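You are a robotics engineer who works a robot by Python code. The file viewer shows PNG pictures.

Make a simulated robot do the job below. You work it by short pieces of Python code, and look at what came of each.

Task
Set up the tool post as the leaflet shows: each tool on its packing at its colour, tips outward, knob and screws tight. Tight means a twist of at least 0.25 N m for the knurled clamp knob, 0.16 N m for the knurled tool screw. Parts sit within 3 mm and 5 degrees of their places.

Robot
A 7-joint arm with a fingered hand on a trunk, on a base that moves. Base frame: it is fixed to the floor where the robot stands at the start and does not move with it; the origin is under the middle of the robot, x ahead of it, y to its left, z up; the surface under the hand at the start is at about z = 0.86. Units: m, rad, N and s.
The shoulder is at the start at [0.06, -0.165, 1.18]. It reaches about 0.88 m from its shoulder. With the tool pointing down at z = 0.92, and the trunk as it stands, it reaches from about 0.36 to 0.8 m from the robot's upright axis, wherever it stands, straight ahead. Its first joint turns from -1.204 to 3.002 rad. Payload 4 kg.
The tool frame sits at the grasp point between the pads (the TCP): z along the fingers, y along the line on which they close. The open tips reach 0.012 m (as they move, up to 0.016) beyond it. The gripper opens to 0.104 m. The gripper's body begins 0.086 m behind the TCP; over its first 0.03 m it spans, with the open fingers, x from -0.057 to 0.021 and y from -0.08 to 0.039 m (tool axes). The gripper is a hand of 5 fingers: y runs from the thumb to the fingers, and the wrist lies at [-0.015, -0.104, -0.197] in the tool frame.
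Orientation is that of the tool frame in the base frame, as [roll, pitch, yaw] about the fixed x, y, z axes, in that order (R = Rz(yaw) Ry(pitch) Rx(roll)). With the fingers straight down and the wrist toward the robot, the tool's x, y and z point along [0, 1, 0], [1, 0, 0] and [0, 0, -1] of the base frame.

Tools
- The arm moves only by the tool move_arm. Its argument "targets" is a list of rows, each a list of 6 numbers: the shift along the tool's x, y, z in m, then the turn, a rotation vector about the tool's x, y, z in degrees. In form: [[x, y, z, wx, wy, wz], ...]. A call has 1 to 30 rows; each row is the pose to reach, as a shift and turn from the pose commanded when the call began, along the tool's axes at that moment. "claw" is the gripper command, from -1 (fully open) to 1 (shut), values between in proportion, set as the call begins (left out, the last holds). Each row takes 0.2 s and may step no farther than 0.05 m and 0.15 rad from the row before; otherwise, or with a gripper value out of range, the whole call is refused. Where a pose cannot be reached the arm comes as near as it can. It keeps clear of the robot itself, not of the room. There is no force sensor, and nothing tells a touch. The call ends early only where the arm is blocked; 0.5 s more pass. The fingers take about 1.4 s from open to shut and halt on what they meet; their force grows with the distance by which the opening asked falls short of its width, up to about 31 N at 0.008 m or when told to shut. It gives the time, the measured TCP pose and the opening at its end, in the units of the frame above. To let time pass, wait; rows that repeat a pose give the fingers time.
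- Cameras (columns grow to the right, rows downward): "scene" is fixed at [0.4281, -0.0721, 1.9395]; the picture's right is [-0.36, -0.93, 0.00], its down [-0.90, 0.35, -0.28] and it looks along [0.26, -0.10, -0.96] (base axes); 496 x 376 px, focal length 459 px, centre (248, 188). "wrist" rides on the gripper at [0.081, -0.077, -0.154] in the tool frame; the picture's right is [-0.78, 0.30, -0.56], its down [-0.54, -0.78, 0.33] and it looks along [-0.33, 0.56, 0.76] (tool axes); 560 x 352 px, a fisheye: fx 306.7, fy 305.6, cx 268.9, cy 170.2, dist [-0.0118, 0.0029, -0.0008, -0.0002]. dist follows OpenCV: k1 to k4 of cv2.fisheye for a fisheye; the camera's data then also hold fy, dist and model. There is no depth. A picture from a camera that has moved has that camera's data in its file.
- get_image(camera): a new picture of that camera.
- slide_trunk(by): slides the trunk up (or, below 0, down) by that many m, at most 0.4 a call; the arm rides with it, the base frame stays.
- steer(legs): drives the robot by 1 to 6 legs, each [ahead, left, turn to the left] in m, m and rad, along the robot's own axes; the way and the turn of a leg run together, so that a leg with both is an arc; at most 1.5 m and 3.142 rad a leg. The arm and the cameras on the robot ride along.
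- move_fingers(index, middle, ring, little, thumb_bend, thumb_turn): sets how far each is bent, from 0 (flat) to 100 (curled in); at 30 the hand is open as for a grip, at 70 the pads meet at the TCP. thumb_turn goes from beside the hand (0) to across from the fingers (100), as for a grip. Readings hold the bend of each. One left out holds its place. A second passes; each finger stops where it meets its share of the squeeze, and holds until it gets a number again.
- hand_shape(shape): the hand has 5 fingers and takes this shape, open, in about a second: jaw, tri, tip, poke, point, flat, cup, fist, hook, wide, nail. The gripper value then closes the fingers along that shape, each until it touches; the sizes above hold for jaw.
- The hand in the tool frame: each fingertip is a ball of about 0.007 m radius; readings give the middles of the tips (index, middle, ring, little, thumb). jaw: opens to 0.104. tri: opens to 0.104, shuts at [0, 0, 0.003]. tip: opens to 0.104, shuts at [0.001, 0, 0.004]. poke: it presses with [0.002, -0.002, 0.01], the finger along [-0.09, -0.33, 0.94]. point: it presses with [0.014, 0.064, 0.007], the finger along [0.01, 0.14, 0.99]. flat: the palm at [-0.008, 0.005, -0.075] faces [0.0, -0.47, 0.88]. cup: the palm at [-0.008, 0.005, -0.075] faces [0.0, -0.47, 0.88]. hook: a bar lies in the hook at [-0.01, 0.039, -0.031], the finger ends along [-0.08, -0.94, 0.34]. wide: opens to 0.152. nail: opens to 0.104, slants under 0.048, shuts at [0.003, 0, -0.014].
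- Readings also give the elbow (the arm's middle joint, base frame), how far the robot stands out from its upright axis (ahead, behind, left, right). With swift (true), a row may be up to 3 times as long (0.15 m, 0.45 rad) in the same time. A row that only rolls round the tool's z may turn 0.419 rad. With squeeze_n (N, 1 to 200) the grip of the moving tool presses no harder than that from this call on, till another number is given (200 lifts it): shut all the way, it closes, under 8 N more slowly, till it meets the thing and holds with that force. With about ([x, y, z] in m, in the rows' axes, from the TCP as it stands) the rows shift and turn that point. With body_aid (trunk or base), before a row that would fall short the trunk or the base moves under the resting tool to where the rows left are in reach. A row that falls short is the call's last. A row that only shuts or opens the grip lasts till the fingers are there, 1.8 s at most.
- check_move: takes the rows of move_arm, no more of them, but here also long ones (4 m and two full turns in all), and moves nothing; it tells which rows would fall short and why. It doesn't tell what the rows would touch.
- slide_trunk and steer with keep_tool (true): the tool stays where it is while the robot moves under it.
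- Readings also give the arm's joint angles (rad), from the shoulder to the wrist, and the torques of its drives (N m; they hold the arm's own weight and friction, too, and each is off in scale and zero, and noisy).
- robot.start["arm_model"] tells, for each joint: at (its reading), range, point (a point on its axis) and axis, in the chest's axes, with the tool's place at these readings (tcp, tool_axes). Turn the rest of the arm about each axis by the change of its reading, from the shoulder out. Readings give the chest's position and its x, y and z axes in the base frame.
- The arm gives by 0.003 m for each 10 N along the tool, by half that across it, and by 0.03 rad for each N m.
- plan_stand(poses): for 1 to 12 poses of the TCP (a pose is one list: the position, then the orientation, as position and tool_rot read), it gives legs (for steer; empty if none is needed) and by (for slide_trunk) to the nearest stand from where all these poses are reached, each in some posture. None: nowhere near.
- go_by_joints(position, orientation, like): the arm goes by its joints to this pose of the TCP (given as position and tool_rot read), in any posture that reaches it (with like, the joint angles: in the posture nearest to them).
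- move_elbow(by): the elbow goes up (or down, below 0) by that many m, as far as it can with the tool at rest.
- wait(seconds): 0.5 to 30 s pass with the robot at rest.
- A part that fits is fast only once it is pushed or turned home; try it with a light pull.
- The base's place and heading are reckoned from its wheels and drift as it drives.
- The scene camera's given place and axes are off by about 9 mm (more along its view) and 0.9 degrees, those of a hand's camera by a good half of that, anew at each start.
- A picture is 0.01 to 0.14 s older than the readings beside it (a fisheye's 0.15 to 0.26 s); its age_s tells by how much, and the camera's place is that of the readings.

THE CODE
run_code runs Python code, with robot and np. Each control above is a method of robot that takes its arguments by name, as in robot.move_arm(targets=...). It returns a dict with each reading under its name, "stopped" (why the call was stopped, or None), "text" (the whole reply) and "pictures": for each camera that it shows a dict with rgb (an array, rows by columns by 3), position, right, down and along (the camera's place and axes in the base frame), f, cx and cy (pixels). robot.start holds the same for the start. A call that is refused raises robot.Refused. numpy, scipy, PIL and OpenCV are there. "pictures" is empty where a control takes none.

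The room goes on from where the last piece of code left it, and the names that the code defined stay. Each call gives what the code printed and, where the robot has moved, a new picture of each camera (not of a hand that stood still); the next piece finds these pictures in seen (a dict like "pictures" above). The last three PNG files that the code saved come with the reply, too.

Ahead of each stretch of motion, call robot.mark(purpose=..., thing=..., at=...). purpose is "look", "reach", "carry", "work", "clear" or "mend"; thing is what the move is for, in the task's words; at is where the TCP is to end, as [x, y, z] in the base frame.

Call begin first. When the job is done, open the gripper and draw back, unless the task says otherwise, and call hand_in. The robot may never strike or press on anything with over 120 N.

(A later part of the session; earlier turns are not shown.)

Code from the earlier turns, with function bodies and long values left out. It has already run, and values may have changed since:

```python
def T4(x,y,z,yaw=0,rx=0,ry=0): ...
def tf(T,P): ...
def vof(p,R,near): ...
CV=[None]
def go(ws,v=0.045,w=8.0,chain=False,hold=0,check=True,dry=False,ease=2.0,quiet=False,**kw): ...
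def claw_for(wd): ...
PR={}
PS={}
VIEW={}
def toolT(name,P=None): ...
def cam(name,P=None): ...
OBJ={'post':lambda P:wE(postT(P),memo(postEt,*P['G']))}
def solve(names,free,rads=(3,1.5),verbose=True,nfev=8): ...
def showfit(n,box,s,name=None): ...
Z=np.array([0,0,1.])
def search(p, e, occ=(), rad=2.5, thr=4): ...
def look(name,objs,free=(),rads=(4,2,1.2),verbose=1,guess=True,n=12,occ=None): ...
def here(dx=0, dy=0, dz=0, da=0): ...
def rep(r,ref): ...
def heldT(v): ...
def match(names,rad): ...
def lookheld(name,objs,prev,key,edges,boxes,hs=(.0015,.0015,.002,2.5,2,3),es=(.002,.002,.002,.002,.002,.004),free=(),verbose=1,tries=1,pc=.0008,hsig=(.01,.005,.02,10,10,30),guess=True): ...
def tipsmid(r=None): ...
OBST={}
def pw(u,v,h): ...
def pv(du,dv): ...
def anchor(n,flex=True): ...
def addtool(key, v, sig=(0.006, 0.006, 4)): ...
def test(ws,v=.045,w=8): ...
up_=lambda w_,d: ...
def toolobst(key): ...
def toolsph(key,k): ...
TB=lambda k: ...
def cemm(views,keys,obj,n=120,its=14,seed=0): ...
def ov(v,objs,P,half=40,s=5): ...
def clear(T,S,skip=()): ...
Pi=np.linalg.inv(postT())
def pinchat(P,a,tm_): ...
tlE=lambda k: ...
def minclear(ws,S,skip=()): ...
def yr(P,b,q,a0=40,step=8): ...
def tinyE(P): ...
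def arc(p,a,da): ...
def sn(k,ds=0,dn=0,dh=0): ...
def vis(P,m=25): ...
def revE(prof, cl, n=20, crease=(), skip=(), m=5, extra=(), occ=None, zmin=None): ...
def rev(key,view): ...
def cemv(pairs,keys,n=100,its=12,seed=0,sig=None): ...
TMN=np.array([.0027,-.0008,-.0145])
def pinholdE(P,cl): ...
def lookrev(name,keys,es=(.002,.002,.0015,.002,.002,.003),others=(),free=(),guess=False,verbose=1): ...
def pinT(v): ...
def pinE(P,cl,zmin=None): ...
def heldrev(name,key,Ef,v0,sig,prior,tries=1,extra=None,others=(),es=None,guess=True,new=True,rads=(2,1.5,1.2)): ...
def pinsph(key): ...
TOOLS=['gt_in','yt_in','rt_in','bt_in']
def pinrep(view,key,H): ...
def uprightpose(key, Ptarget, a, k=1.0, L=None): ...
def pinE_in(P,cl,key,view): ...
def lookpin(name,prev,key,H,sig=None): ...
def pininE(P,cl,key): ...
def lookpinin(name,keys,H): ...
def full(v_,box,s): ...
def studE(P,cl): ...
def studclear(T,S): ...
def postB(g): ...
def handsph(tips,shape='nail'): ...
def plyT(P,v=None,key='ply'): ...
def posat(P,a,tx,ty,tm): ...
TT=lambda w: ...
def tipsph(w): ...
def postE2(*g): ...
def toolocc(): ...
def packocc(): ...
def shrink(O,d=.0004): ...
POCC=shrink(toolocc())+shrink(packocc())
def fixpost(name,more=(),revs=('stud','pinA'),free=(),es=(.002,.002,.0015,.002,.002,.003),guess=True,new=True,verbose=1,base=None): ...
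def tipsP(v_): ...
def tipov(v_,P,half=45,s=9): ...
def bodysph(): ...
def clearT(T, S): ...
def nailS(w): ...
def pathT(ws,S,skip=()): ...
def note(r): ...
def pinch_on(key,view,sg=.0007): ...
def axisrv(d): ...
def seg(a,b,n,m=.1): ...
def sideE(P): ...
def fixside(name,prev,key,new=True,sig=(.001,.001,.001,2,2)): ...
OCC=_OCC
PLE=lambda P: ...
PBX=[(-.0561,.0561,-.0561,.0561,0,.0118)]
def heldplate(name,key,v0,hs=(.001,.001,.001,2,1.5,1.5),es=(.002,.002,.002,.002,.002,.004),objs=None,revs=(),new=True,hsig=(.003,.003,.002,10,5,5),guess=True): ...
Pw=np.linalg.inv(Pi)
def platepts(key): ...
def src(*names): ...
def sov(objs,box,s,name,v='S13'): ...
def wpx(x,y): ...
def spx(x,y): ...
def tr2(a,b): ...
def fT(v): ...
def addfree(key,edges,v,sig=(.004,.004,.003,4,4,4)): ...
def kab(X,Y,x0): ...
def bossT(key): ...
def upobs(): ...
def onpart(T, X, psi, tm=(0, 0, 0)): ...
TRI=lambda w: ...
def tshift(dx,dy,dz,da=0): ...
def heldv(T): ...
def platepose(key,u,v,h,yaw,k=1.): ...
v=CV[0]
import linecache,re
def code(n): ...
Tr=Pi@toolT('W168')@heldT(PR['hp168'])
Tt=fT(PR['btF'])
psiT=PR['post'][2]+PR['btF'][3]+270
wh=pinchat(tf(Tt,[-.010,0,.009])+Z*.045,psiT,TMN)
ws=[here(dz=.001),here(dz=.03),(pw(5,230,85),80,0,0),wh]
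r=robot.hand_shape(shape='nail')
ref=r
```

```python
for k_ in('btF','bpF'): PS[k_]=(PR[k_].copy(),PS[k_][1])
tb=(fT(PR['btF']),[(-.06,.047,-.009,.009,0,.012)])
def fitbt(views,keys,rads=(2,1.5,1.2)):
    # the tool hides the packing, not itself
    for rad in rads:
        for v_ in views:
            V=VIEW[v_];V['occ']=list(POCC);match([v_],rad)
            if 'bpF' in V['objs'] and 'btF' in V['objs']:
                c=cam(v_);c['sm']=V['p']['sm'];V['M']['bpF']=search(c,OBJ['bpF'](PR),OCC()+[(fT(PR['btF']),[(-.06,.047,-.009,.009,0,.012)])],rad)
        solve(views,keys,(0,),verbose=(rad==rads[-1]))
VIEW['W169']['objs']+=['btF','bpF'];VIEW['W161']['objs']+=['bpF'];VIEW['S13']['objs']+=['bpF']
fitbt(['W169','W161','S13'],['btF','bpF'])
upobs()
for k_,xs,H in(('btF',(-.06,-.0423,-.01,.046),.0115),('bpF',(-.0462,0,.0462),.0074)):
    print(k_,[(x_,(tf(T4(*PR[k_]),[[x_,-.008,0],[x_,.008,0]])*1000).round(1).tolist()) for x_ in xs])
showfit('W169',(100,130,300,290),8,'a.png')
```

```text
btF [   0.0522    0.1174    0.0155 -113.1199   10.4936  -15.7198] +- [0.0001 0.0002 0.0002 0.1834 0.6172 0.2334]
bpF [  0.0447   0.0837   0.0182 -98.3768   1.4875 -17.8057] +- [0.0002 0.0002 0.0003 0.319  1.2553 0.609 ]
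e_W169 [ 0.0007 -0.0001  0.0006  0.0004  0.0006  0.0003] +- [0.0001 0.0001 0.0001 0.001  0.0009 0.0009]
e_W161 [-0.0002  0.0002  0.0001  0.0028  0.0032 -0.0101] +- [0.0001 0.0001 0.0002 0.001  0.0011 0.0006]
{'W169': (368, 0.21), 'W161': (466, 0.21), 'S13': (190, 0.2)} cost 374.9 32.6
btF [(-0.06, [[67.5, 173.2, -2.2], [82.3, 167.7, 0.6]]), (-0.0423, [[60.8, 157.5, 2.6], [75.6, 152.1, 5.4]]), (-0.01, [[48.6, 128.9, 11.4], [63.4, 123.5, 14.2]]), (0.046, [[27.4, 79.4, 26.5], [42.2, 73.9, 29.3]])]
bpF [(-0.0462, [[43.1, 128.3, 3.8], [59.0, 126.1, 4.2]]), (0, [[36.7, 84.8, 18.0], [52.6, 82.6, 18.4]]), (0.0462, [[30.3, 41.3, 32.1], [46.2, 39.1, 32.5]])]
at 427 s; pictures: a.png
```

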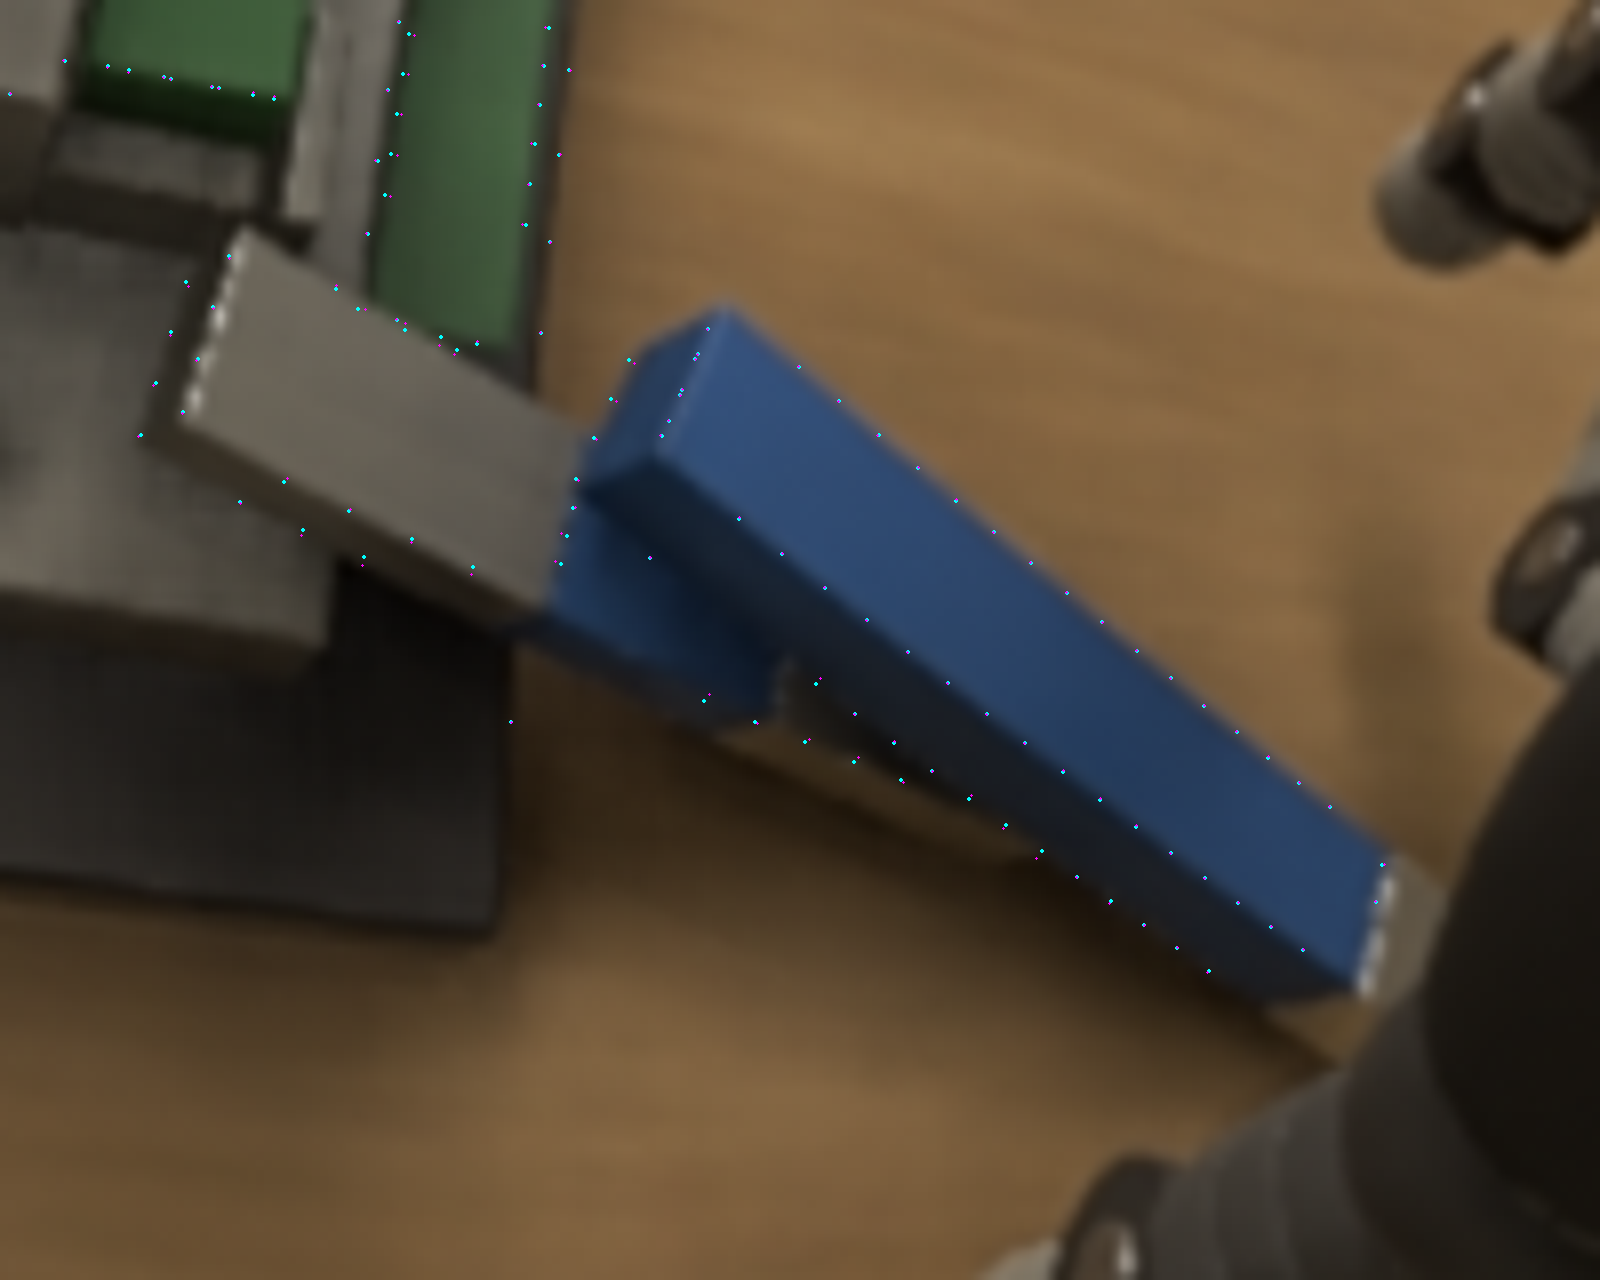

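```python
anchor('W169',flex=False)
Tt=fT(PR['btF']);psiT=PR['post'][2]+PR['btF'][3]+270
wg=onpart(Tt,[-.012,0,.0088],psiT,TMN);wh=onpart(Tt,[-.012,0,.0088+.007],psiT,TMN);print(wg)
S=nailS(.028);ws=[(wh[0]+Z*.018,wh[1],wh[2]*.8,wh[3]*.8),wh];pathT(ws+[wg],S);test(ws+[wg])
r=go(ws,v=.006,w=4,hold=1,claw=claw_for(.028));ref=r
look('W170',[]);fixpost('W170',new=False,more=['btF'],revs=('stud','pinB'))
def tipsin(view,T): return (tf(np.linalg.inv(T)@toolT(view),np.array(VIEW[view]['p']['r']['fingertips'])[[0,4]])*1000).round(1)
print(tipsin('W170',Tt))
showfit('W170',(100,100,340,300),6,'a.png')
```

```text
(array([ 0.7142, -0.0856,  0.8755]), np.float64(131.6131557533144), np.float64(10.625193407776765), np.float64(15.541907656544938))
{'bpF': (5.0, 0.94, 0), 'btF': (5.2, 0.94, 15), 'board': (9.3, 0.94, 0), 'table': (18.3, 0.94, 0), 'post': (41.9, 0.94, 16), 'plate': (47.7, 0.94, 73)}
5 every row is in reach
fingertips at the last pose, as now bent (base frame): [[0.673, -0.045, 0.863], [0.725, -0.069, 0.917], [0.739, -0.059, 0.922], [0.749, -0.05, 0.926], [0.751, -0.129, 0.885]]
t 430.1 pose [0.7147, -0.0844, 0.8838, 131.4929, 10.5424, 15.5025] w 0.0282 stopped None | err mm [ 0.  -1.   1.7] [-0.12 -0.08 -0.04]
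   q [1.346, 0.183, -1.799, 0.52, 2.025, -1.653, -1.92] tau [25.8, -1.34, 3.98, 0.01, 0.36, -0.58, -0.15] tips [0.0021, 0.0212, -0.0142] [0.0023, -0.0215, -0.0149] chest z 1.2678
e_W170 [0.0013 0.0015 0.0001 0.0001 0.0008 0.0021] +- [0.0001 0.0001 0.0002 0.0011 0.001  0.0007]
{'W170': (268, 0.21)} cost 102.7 3.0
[[-14.5 -21.1  16.4]
 [-13.1  21.6  17. ]]
at 430 s; pictures: scene, wrist, a.png
```

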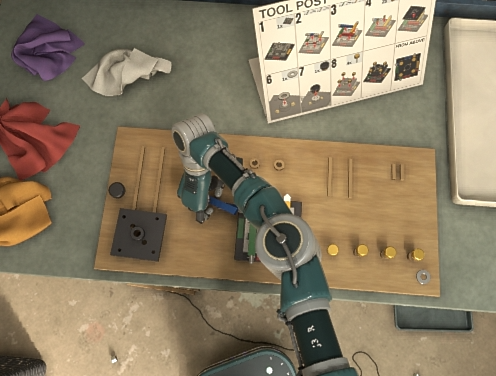

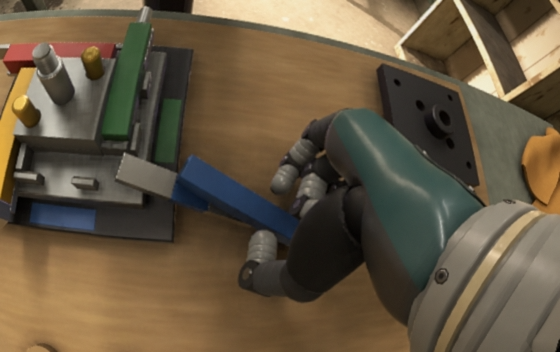

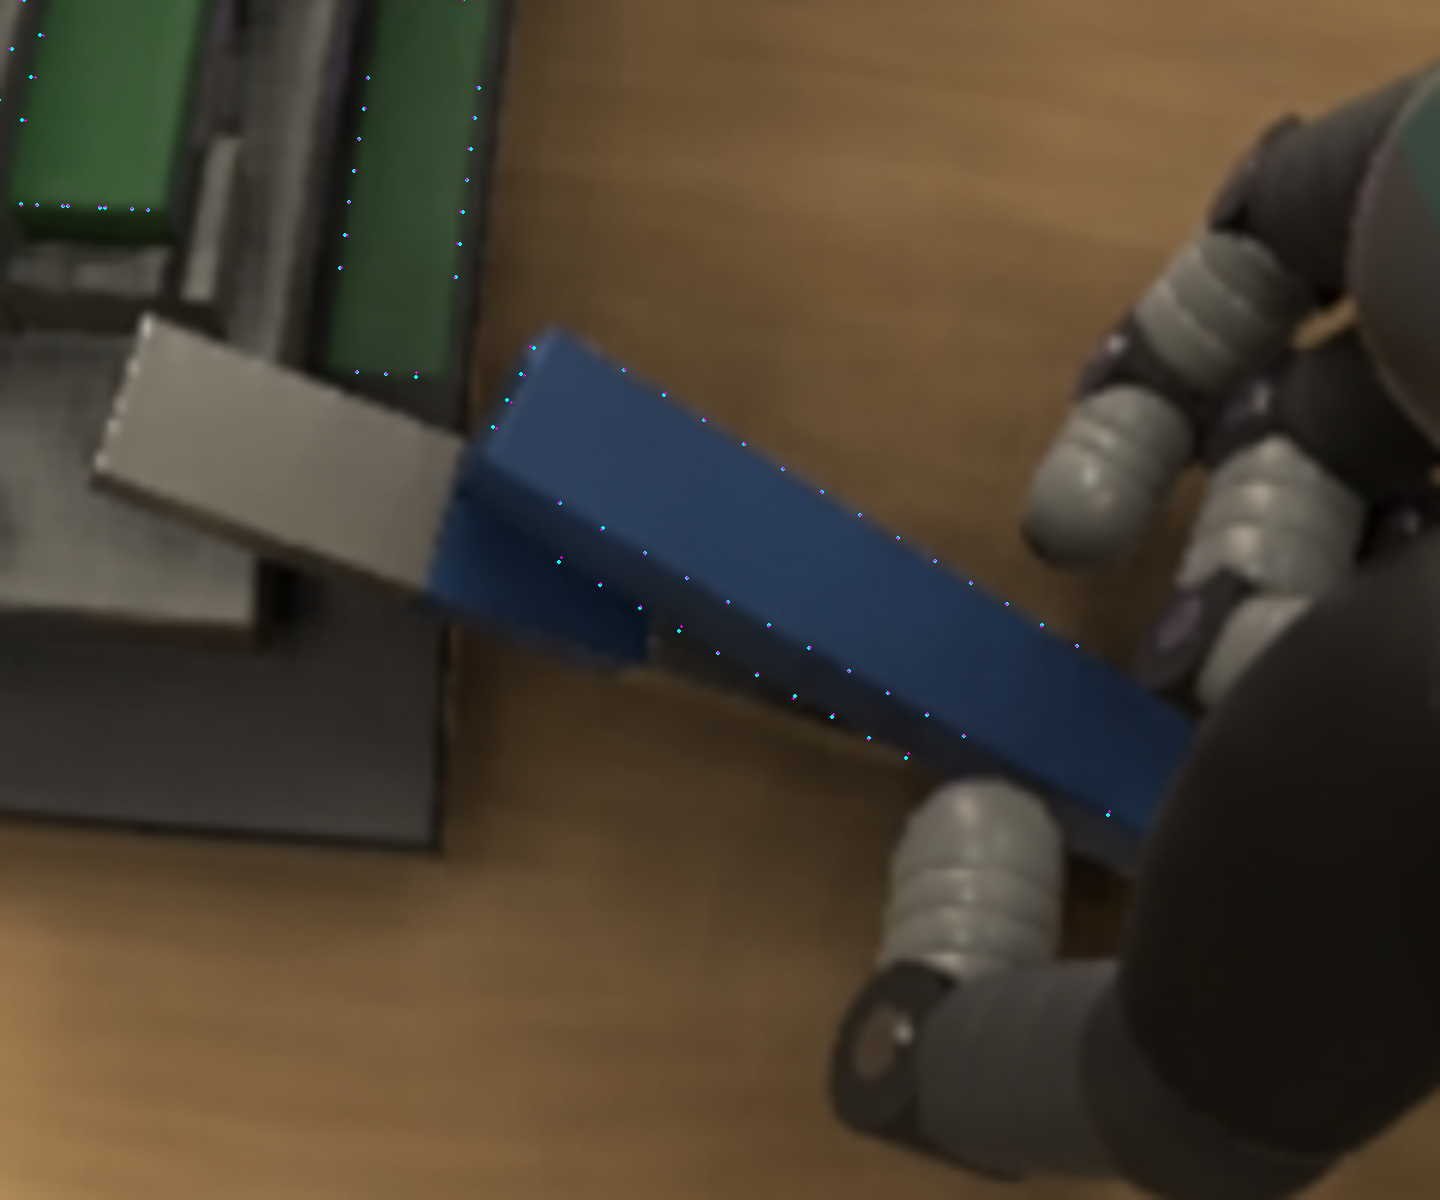

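```python
anchor('W170',flex=False)
wg=onpart(Tt,[-.0125,0,.0085],psiT,(.0022,-.0002,-.0145))
r=go([wg],v=.005,hold=1);rep(r,ref)
r=go([here()],hold=3,claw=1,squeeze_n=20);rep(r,ref)
v=CV[0]
r=go([(v[:3]+Z*.012,v[3],v[4],v[5]),(v[:3]+Z*.026+pv(-6,6),v[3],v[4]*.4,v[5]*.5)],v=.007,w=4);rep(r,ref)
OBST.pop('btF');tm_=tipsmid();print(tm_)
lookheld('W171',['post2']+TOOLS,[tm_[0]+.0125,tm_[1],tm_[2]+.0085,0,0,-2],'h171',tlE('b'),TB('b'),hs=(.003,.001,.002,4,5,5),tries=2)
showfit('W171',(60,80,340,300),6,'a.png')
```

```text
t 431.1 pose [0.7138, -0.0851, 0.8766, 131.246, 10.9977, 15.2798] w 0.0282 stopped None | err mm [-0.7  1.   1.3] [-0.37  0.37 -0.26]
   q [1.335, 0.182, -1.799, 0.515, 2.016, -1.641, -1.925] tau [25.16, -1.35, 3.82, 0.65, 0.36, -0.59, -0.11] tips [0.0021, 0.0212, -0.0142] [0.0023, -0.0215, -0.0149] chest z 1.2678
z 0.8766 cmd 0.8753 F [ 0.8 -0.2  1.1] tips [0.0021, 0.0212, -0.0142] [0.0023, -0.0215, -0.0149] w 0.0282
t 432.8 pose [0.7143, -0.0867, 0.8755, 131.8092, 10.8838, 15.3354] w 0.0094 stopped None | err mm [-0.2 -0.6  0.2] [ 0.2   0.26 -0.21]
   q [1.332, 0.176, -1.799, 0.504, 2.012, -1.646, -1.939] tau [25.27, -0.59, 3.63, 0.72, 0.27, -0.71, -0.12] tips [0.0031, 0.0127, -0.0125] [0.0038, -0.0154, -0.0145] chest z 1.2678
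z 0.8755 cmd 0.8753 F [1.1 0.5 0.9] tips [0.0031, 0.0127, -0.0125] [0.0038, -0.0154, -0.0145] w 0.0094
t 434.5 pose [0.7123, -0.0769, 0.9008, 131.7506, 4.132, 8.0284] w 0.0091 stopped None | err mm [ 0.6  1.3 -0.5] [ 0.14 -0.12  0.26]
   q [1.368, 0.3, -1.763, 0.679, 2.128, -1.6, -1.955] tau [25.38, -0.76, 5.02, 0.67, 0.62, -0.81, -0.15] tips [0.0039, 0.0121, -0.013] [0.0028, -0.0157, -0.0148] chest z 1.2709
z 0.9008 cmd 0.9013 F [ 1.  -0.5 -1.3] tips [0.0039, 0.0121, -0.013] [0.0028, -0.0157, -0.0148] w 0.0091
[ 0.0033 -0.0018 -0.0139]
h171 [ 0.0148  0.0009 -0.0044  4.0858  0.2174 -5.7572] +- [0.0004 0.0007 0.0013 1.2388 0.7121 2.2921]
e_W171 [-0.0001  0.0001  0.0001  0.0023  0.0019  0.0032] +- [0.0001 0.0001 0.0002 0.0013 0.0013 0.0011]
{'W171': (226, 0.24)} cost 92.5 5.3
at 435 s; pictures: scene, wrist, a.png
```

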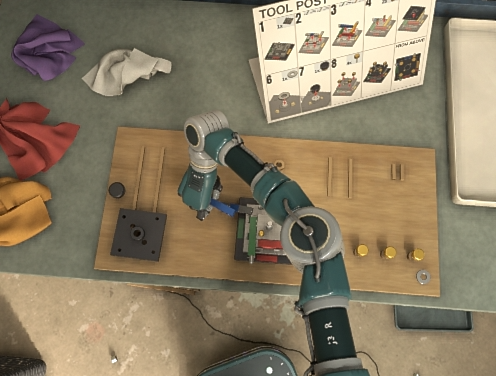

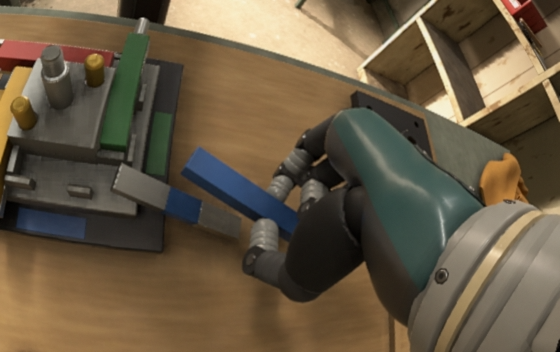

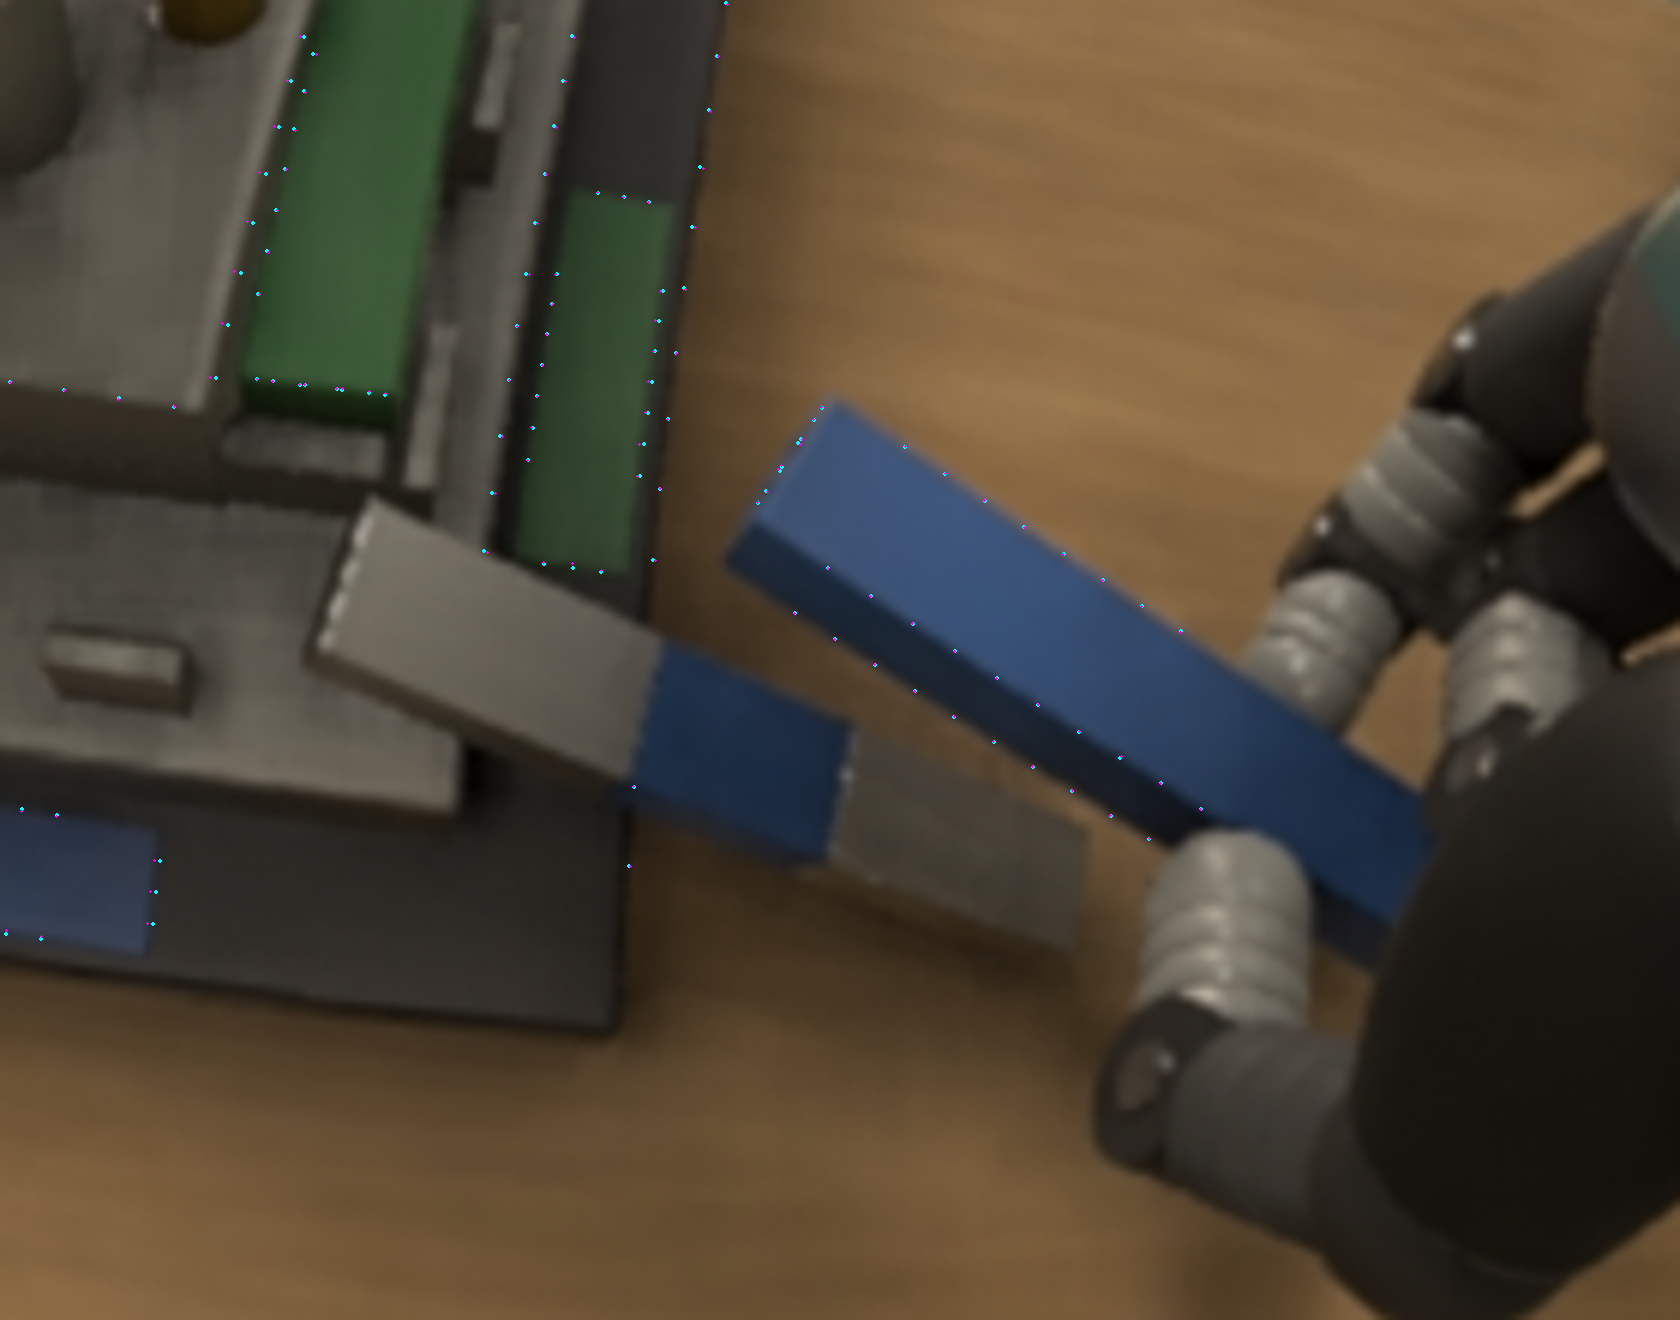

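```python
anchor('W171',flex=False)
def partpose(key,u,v,h,yaw,k=1.,kr=None):
    hv=PR[key].copy();hv[5]*=k;hv[4]*=(k if kr is None else kr)
    T=Pw@T4(u/1000,v/1000,h/1000,yaw)@np.linalg.inv(heldT(hv))
    x=vof(T[:3,3],T[:3,:3],CV[0][3]);return (x[:3],x[3],x[4],x[5])
g=partpose('h171',-25,160,1.0,-90,.7,0);print(g)
ws=[up_(partpose('h171',5,150,26,-100,.8,0),0),up_(g,.010),g]
pathT(ws,np.r_[nailS(.014),toolsph('h171','b')],skip=('board','table'))
r=go(ws,v=[.018,.015,.005],w=6,hold=1);rep(r,ref)
lookheld('W172',['post2']+TOOLS,'h171','h172',tlE('b'),TB('b'),hs=(.001,.001,.002,2,3,4),tries=1)
T=Pi@toolT('W172')@heldT(PR['h172']);print((tf(T,[[.046,0,0],[0,0,0],[-.042,0,0]])*1000).round(1),tipsP('W172'))
showfit('W172',(60,80,340,300),6,'a.png')
```

```text
(array([ 0.659 , -0.0091,  0.8651]), np.float64(158.81880745518902), np.float64(-0.28713944776745104), np.float64(4.019778710379214))
{'bpF': (11.4, 0.0, 182), 'post': (25.1, 0.21, 182), 'plate': (25.4, 0.86, 126), 'gt': (34.7, 0.0, 182), 'gp': (35.5, 0.0, 182), 'railR': (52.9, 0.96, 124)}
t 436.8 pose [0.6574, -0.0071, 0.8672, 158.549, -0.32, 3.8388] w 0.0091 stopped None | err mm [-1.6  2.   2.1] [-0.27 -0.03 -0.18]
   q [1.318, 0.213, -1.796, 0.822, 2.072, -1.632, -2.201] tau [24.61, -1.93, 5.25, 1.14, 0.52, -0.88, -0.12] tips [0.0039, 0.0121, -0.013] [0.0028, -0.0157, -0.0148] chest z 1.2671
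z 0.8672 cmd 0.8651 F [ 1.8 -0.7 -0.8] tips [0.0039, 0.0121, -0.013] [0.0028, -0.0157, -0.0148] w 0.0091
h172 [ 0.0153  0.0007 -0.0045  1.6324  0.6983 -1.5056] +- [0.0006 0.0008 0.0014 1.3022 0.6994 2.4134]
e_W172 [ 0.0017 -0.0008  0.002  -0.0002  0.0006  0.0013] +- [0.0002 0.0001 0.0003 0.0016 0.0017 0.0014]
{'W172': (140, 0.16)} cost 34.5 4.1
[[-22.9 115.6   5. ]
 [-24.6 161.5   3.1]
 [-26.2 203.5   1.3]] [[-36.8 172.7  10.8]
 [ -9.1 175.8  12.3]]
at 437 s; pictures: scene, wrist, a.png
```

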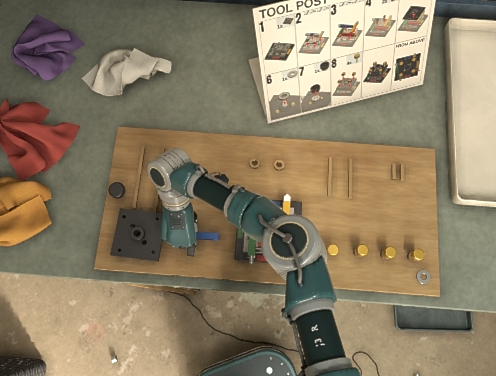

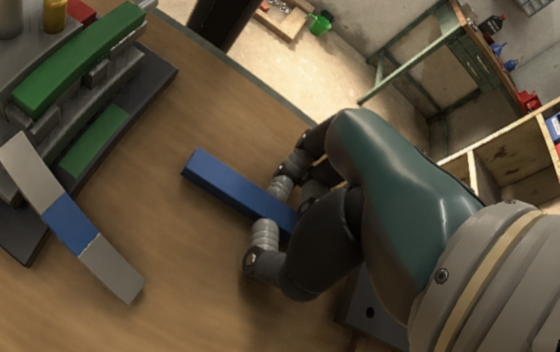

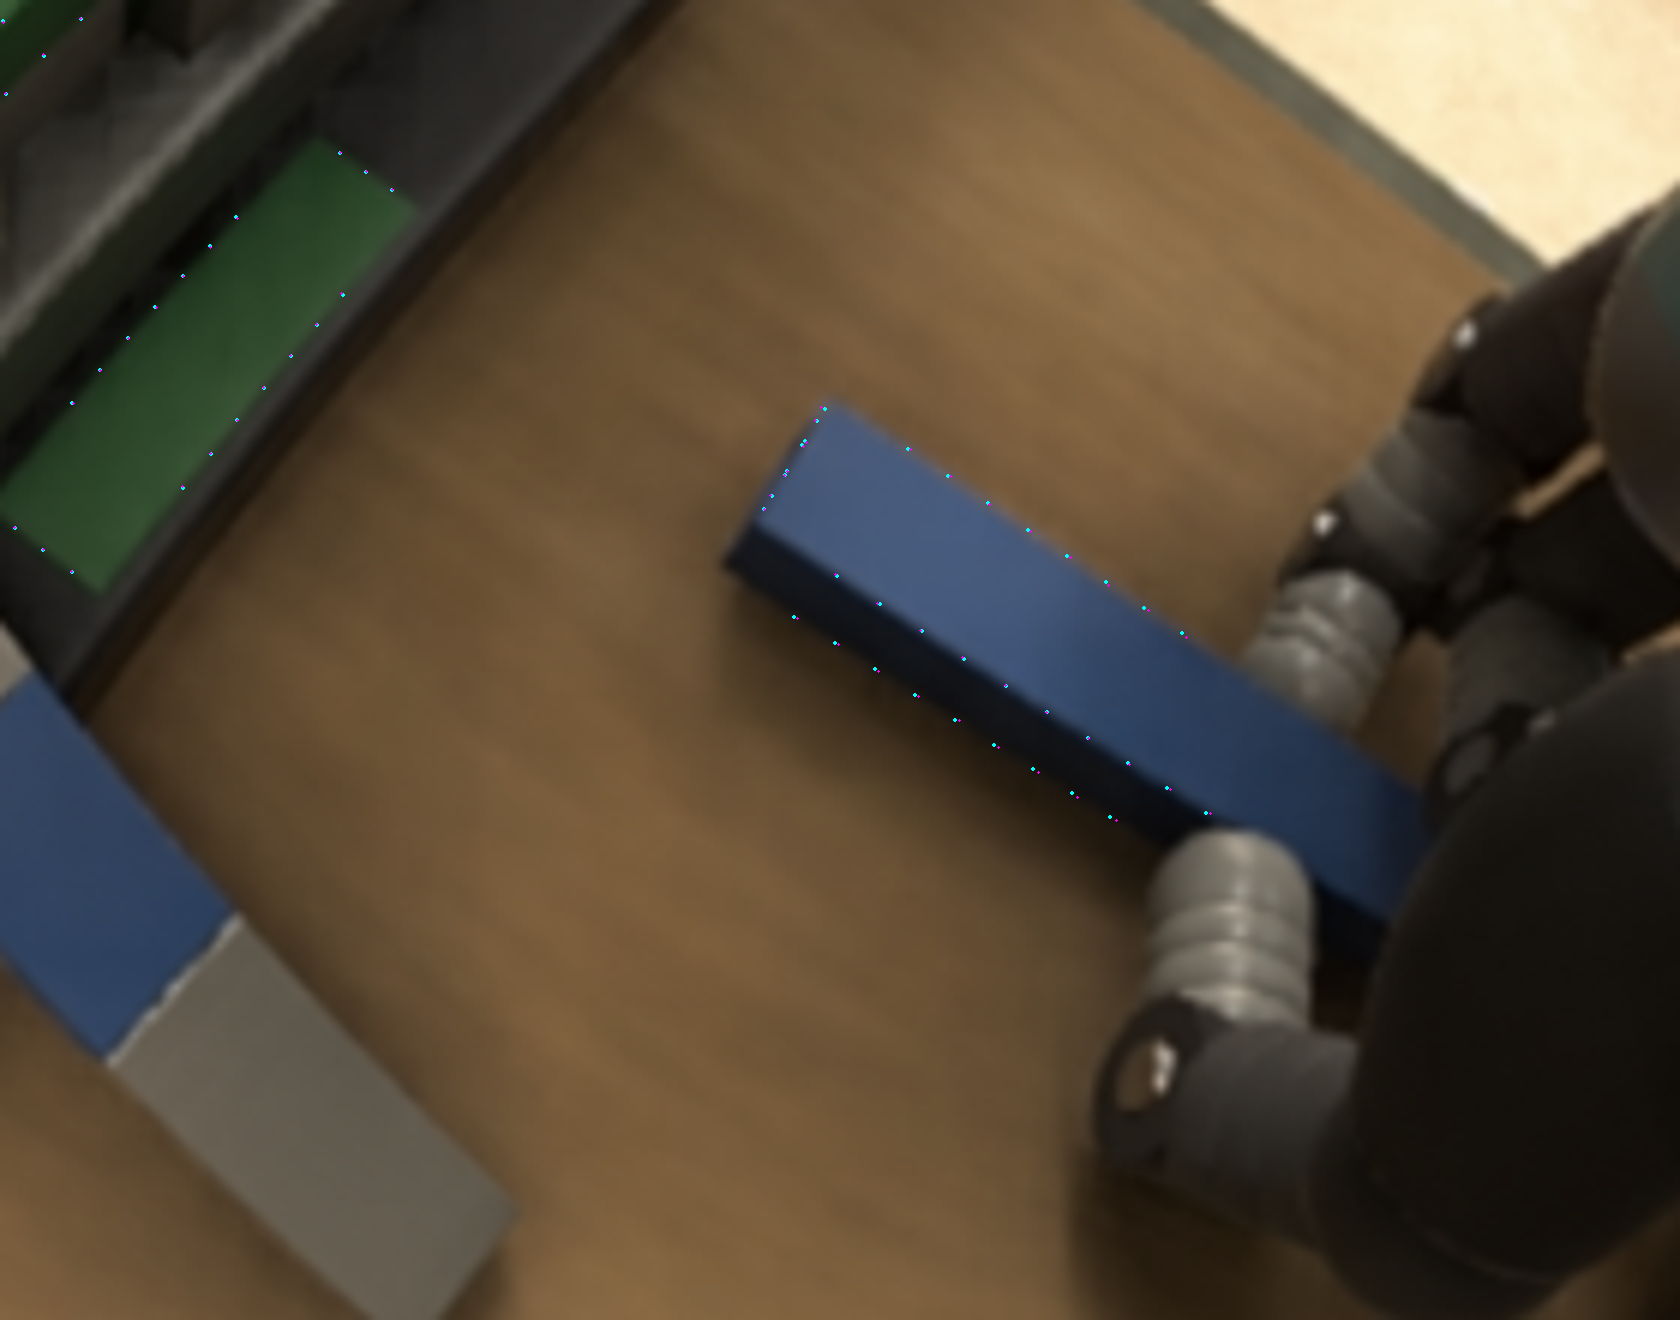

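```python
PR['bpF'][2]-=.001;PR['bpF'][5]=-20.3;PS['bpF']=(PR['bpF'].copy(),PS['bpF'][1])
for v_ in('W171','W172'):
    VIEW[v_]['objs']=[o for o in VIEW[v_]['objs'] if o!='bpF']+['bpF'];VIEW[v_]['occ']=list(POCC)
print(cemm(['W171','W172'],['bpF'],'bpF'))
solve(['W171','W172'],['bpF'],(2,1.5,1.2));upobs();OBST.pop('btF')
Tk=fT(PR['bpF']);print([(x_,(tf(T4(*PR['bpF']),[[x_,-.008,0],[x_,.008,0]])*1000).round(1).tolist()) for x_ in(-.0462,-.037,.0462)])
anchor('W172',flex=False)
addtool('bt6',np.r_[pw(-24.6,161.5,0)[:2],PR['post'][2]+92]);OBST['bt']=toolobst('bt6')
psiK=PR['post'][2]+PR['bpF'][3]+270
wh=onpart(Tk,[-.037,0,.008+.008],psiK,(.0022,-.0004,-.0145));print(wh)
w0=here(dz=-.0022)
ws=[up_(w0,.0003),up_(w0,.02),(wh[0]+Z*.018+pv(-12,8),wh[1],wh[2]*.7,wh[3]*.7),wh]
pathT(ws[1:],nailS(.028));test(ws)
ov('W172',['bpF'],tf(Tk,[0,0,0]),80,8).save('a.png')
```

```text
(np.float64(81.5), array([   0.0458,    0.0827,    0.0162, -100.9515,    2.2055,  -19.3165]))
bpF [   0.046     0.0828    0.0164 -101.3135    3.9775  -19.39  ] +- [0.0001 0.0001 0.0003 0.1467 0.8691 0.3278]
e_W171 [0.     0.0001 0.0003 0.002  0.0021 0.0031] +- [0.0001 0.0001 0.0002 0.0013 0.0013 0.001 ]
e_W172 [ 0.0015 -0.0009  0.0018 -0.0001  0.0002  0.0011] +- [0.0002 0.0001 0.0002 0.0015 0.0017 0.0012]
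{'W171': (272, 0.2), 'W172': (165, 0.12)} cost 140.2 9.6
[(-0.0462, [[46.7, 126.9, 0.6], [62.4, 124.1, 1.6]]), (-0.037, [[45.0, 118.4, 3.6], [60.7, 115.6, 4.7]]), (0.0462, [[29.6, 41.4, 31.2], [45.3, 38.7, 32.3]])]
(array([ 0.7061, -0.092 ,  0.8743]), np.float64(143.41948561710848), np.float64(4.054325183478911), np.float64(19.358354692218356))
{'board': (4.7, 0.0, 15), 'bt': (5.9, 0.0, 0), 'bpF': (8.1, 0.97, 15), 'table': (13.7, 0.0, 15), 'plate': (30.0, 0.0, 100), 'post': (36.5, 0.97, 15)}
6 would fall short: row 5, 6 (row 5: the arm is stretched; short by 0.006 m and 0.017 rad; the last pose is in reach with the trunk moved by -0.05 m; with body_aid the robot looks for a place from which the rows are in reach)
fingertips at the last pose, as now bent (base frame): [[0.695, -0.084, 0.886], [0.719, -0.069, 0.925], [0.732, -0.056, 0.928], [0.74, -0.046, 0.928], [0.717, -0.099, 0.89]]
at 437 s; pictures: scene, wrist, a.png
```

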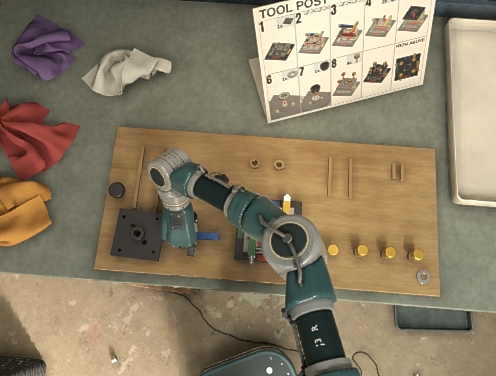

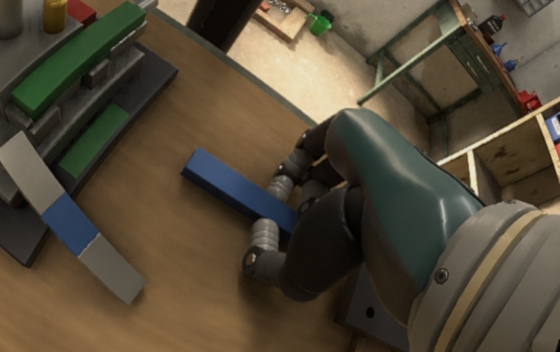

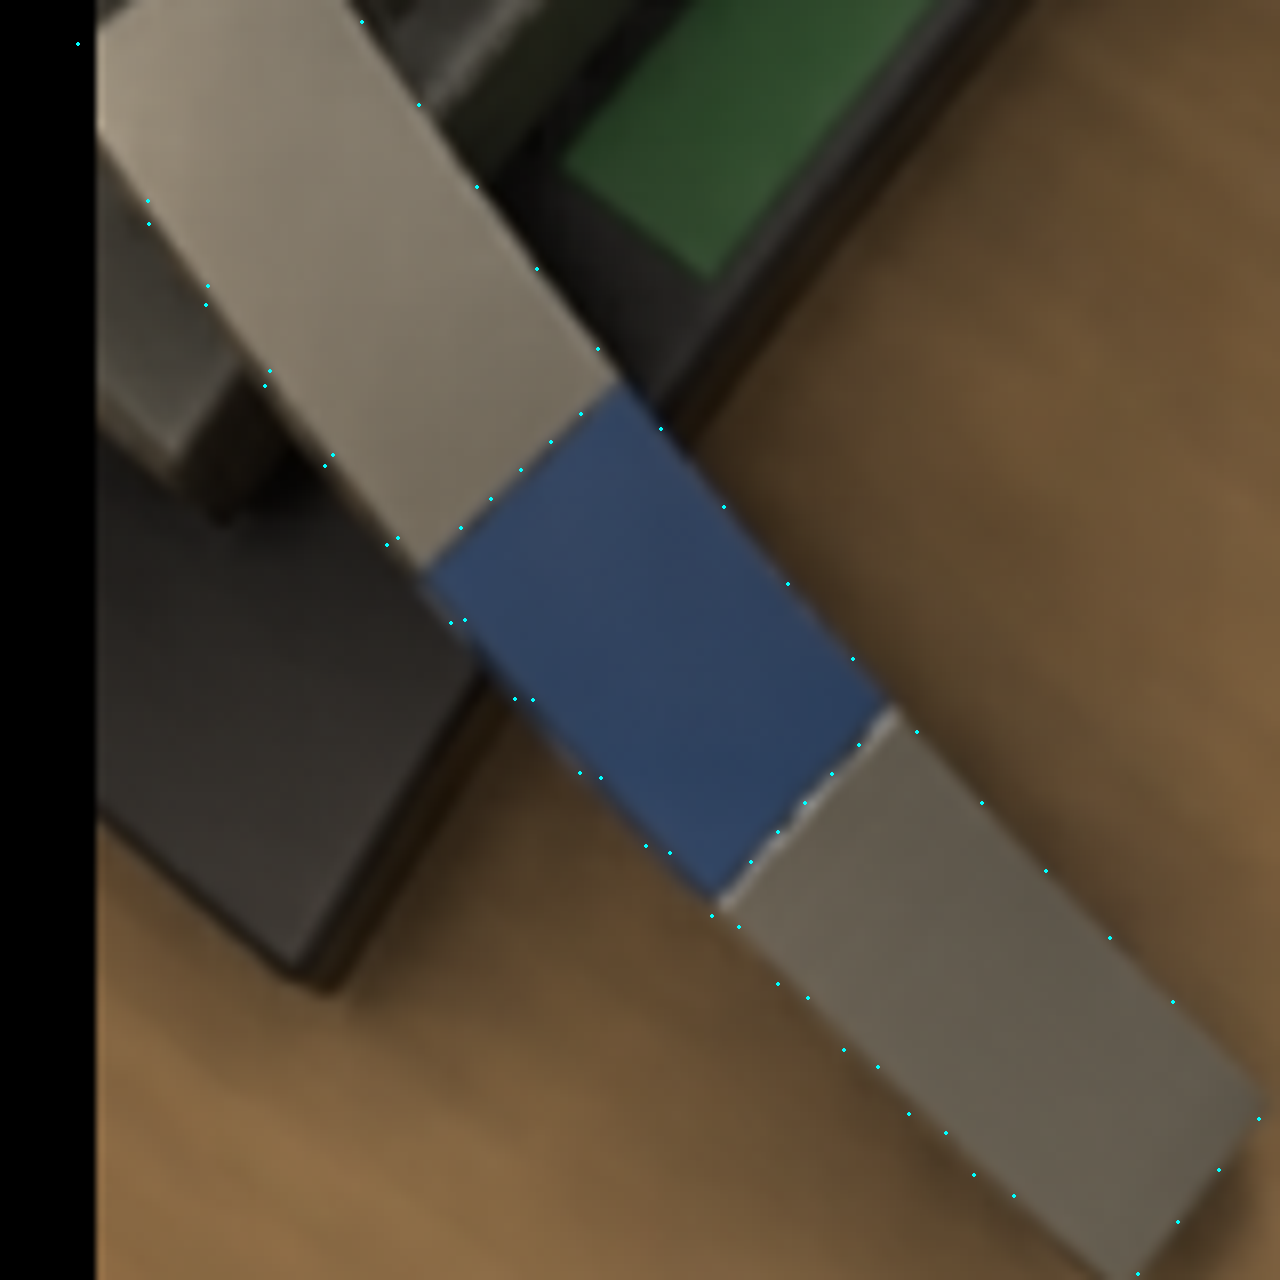

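```python
TM0=np.array((.0022,-.0004,-.0145))
Pk=tf(Tk,[-.037,0,.0035])   # middle of the side at the pinch
wg=posat(Pk+Z*.0045,psiK,2.5,8,TM0);wh=up_(wg,.008)
ws=[up_(w0,.0003),up_(w0,.02),(wh[0]+Z*.016+pv(-12,8),wh[1],wh[2],wh[3]),wh]
test(ws+[wg]);pathT(ws[1:]+[wg],nailS(.028))
r=go([w0],v=.003);rep(r,ref)
robot.mark(purpose='mend',thing='blue packing (knocked out of its slot)',at=[float(x) for x in wg[0]])
r=go(ws,v=[.0002,.012,.022,.008],w=6,hold=1,claw=claw_for(.028),squeeze_n=200);ref=r
look('W173',[]);fixpost('W173',new=False,more=['bpF'],revs=('stud','pinB'))
print(tipsin('W173',Tk),tipsP('W173'))
showfit('W173',(100,100,340,300),6,'a.png')
```

```text
6 every row is in reach
fingertips at the last pose, as now bent (base frame): [[0.694, -0.087, 0.879], [0.714, -0.08, 0.922], [0.726, -0.068, 0.928], [0.733, -0.058, 0.931], [0.715, -0.103, 0.882]]
{'board': (3.9, 0.97, 0), 'bpF': (5.9, 0.97, 15), 'bt': (5.9, 0.0, 0), 'table': (12.9, 0.97, 0), 'plate': (30.0, 0.0, 100), 'post': (30.6, 0.97, 16)}
t 438.3 pose [0.6586, -0.0089, 0.8658, 158.549, -0.32, 3.8388] w 0.0091 stopped None | err mm [-1.1 -1.5  1.3] [ 0.05  0.15 -0.08]
   q [1.316, 0.206, -1.794, 0.803, 2.072, -1.637, -2.211] tau [23.2, -1.76, 4.97, 0.75, 0.35, -0.41, -0.19] tips [0.0039, 0.0121, -0.013] [0.0028, -0.0157, -0.0148] chest z 1.2689
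z 0.8658 cmd 0.8645 F [ 0.8 -1.2  2.3] tips [0.0039, 0.0121, -0.013] [0.0028, -0.0157, -0.0148] w 0.0091
t 443.0 pose [0.7066, -0.0931, 0.8751, 143.6778, 2.7675, 7.6806] w 0.0287 stopped None | err mm [0.9 0.2 0.3] [ 0.26  0.27 -0.32]
   q [1.314, 0.234, -1.745, 0.531, 2.04, -1.702, -2.215] tau [25.56, -0.88, 3.78, 0.89, 0.39, -0.64, -0.12] tips [0.002, 0.021, -0.0141] [0.0019, -0.022, -0.0158] chest z 1.2668
e_W173 [ 0.0006  0.0002 -0.0005  0.0014  0.0014  0.0003] +- [0.0001 0.0001 0.0001 0.0012 0.0009 0.0007]
{'W173': (303, 0.28)} cost 122.3 1.3
[[-34.5 -19.   15.3]
 [-34.   24.   16.1]] [[ 33.7 123.1  18.1]
 [ 75.8 115.5  21.8]]
at 443 s; pictures: scene, wrist, a.png
```

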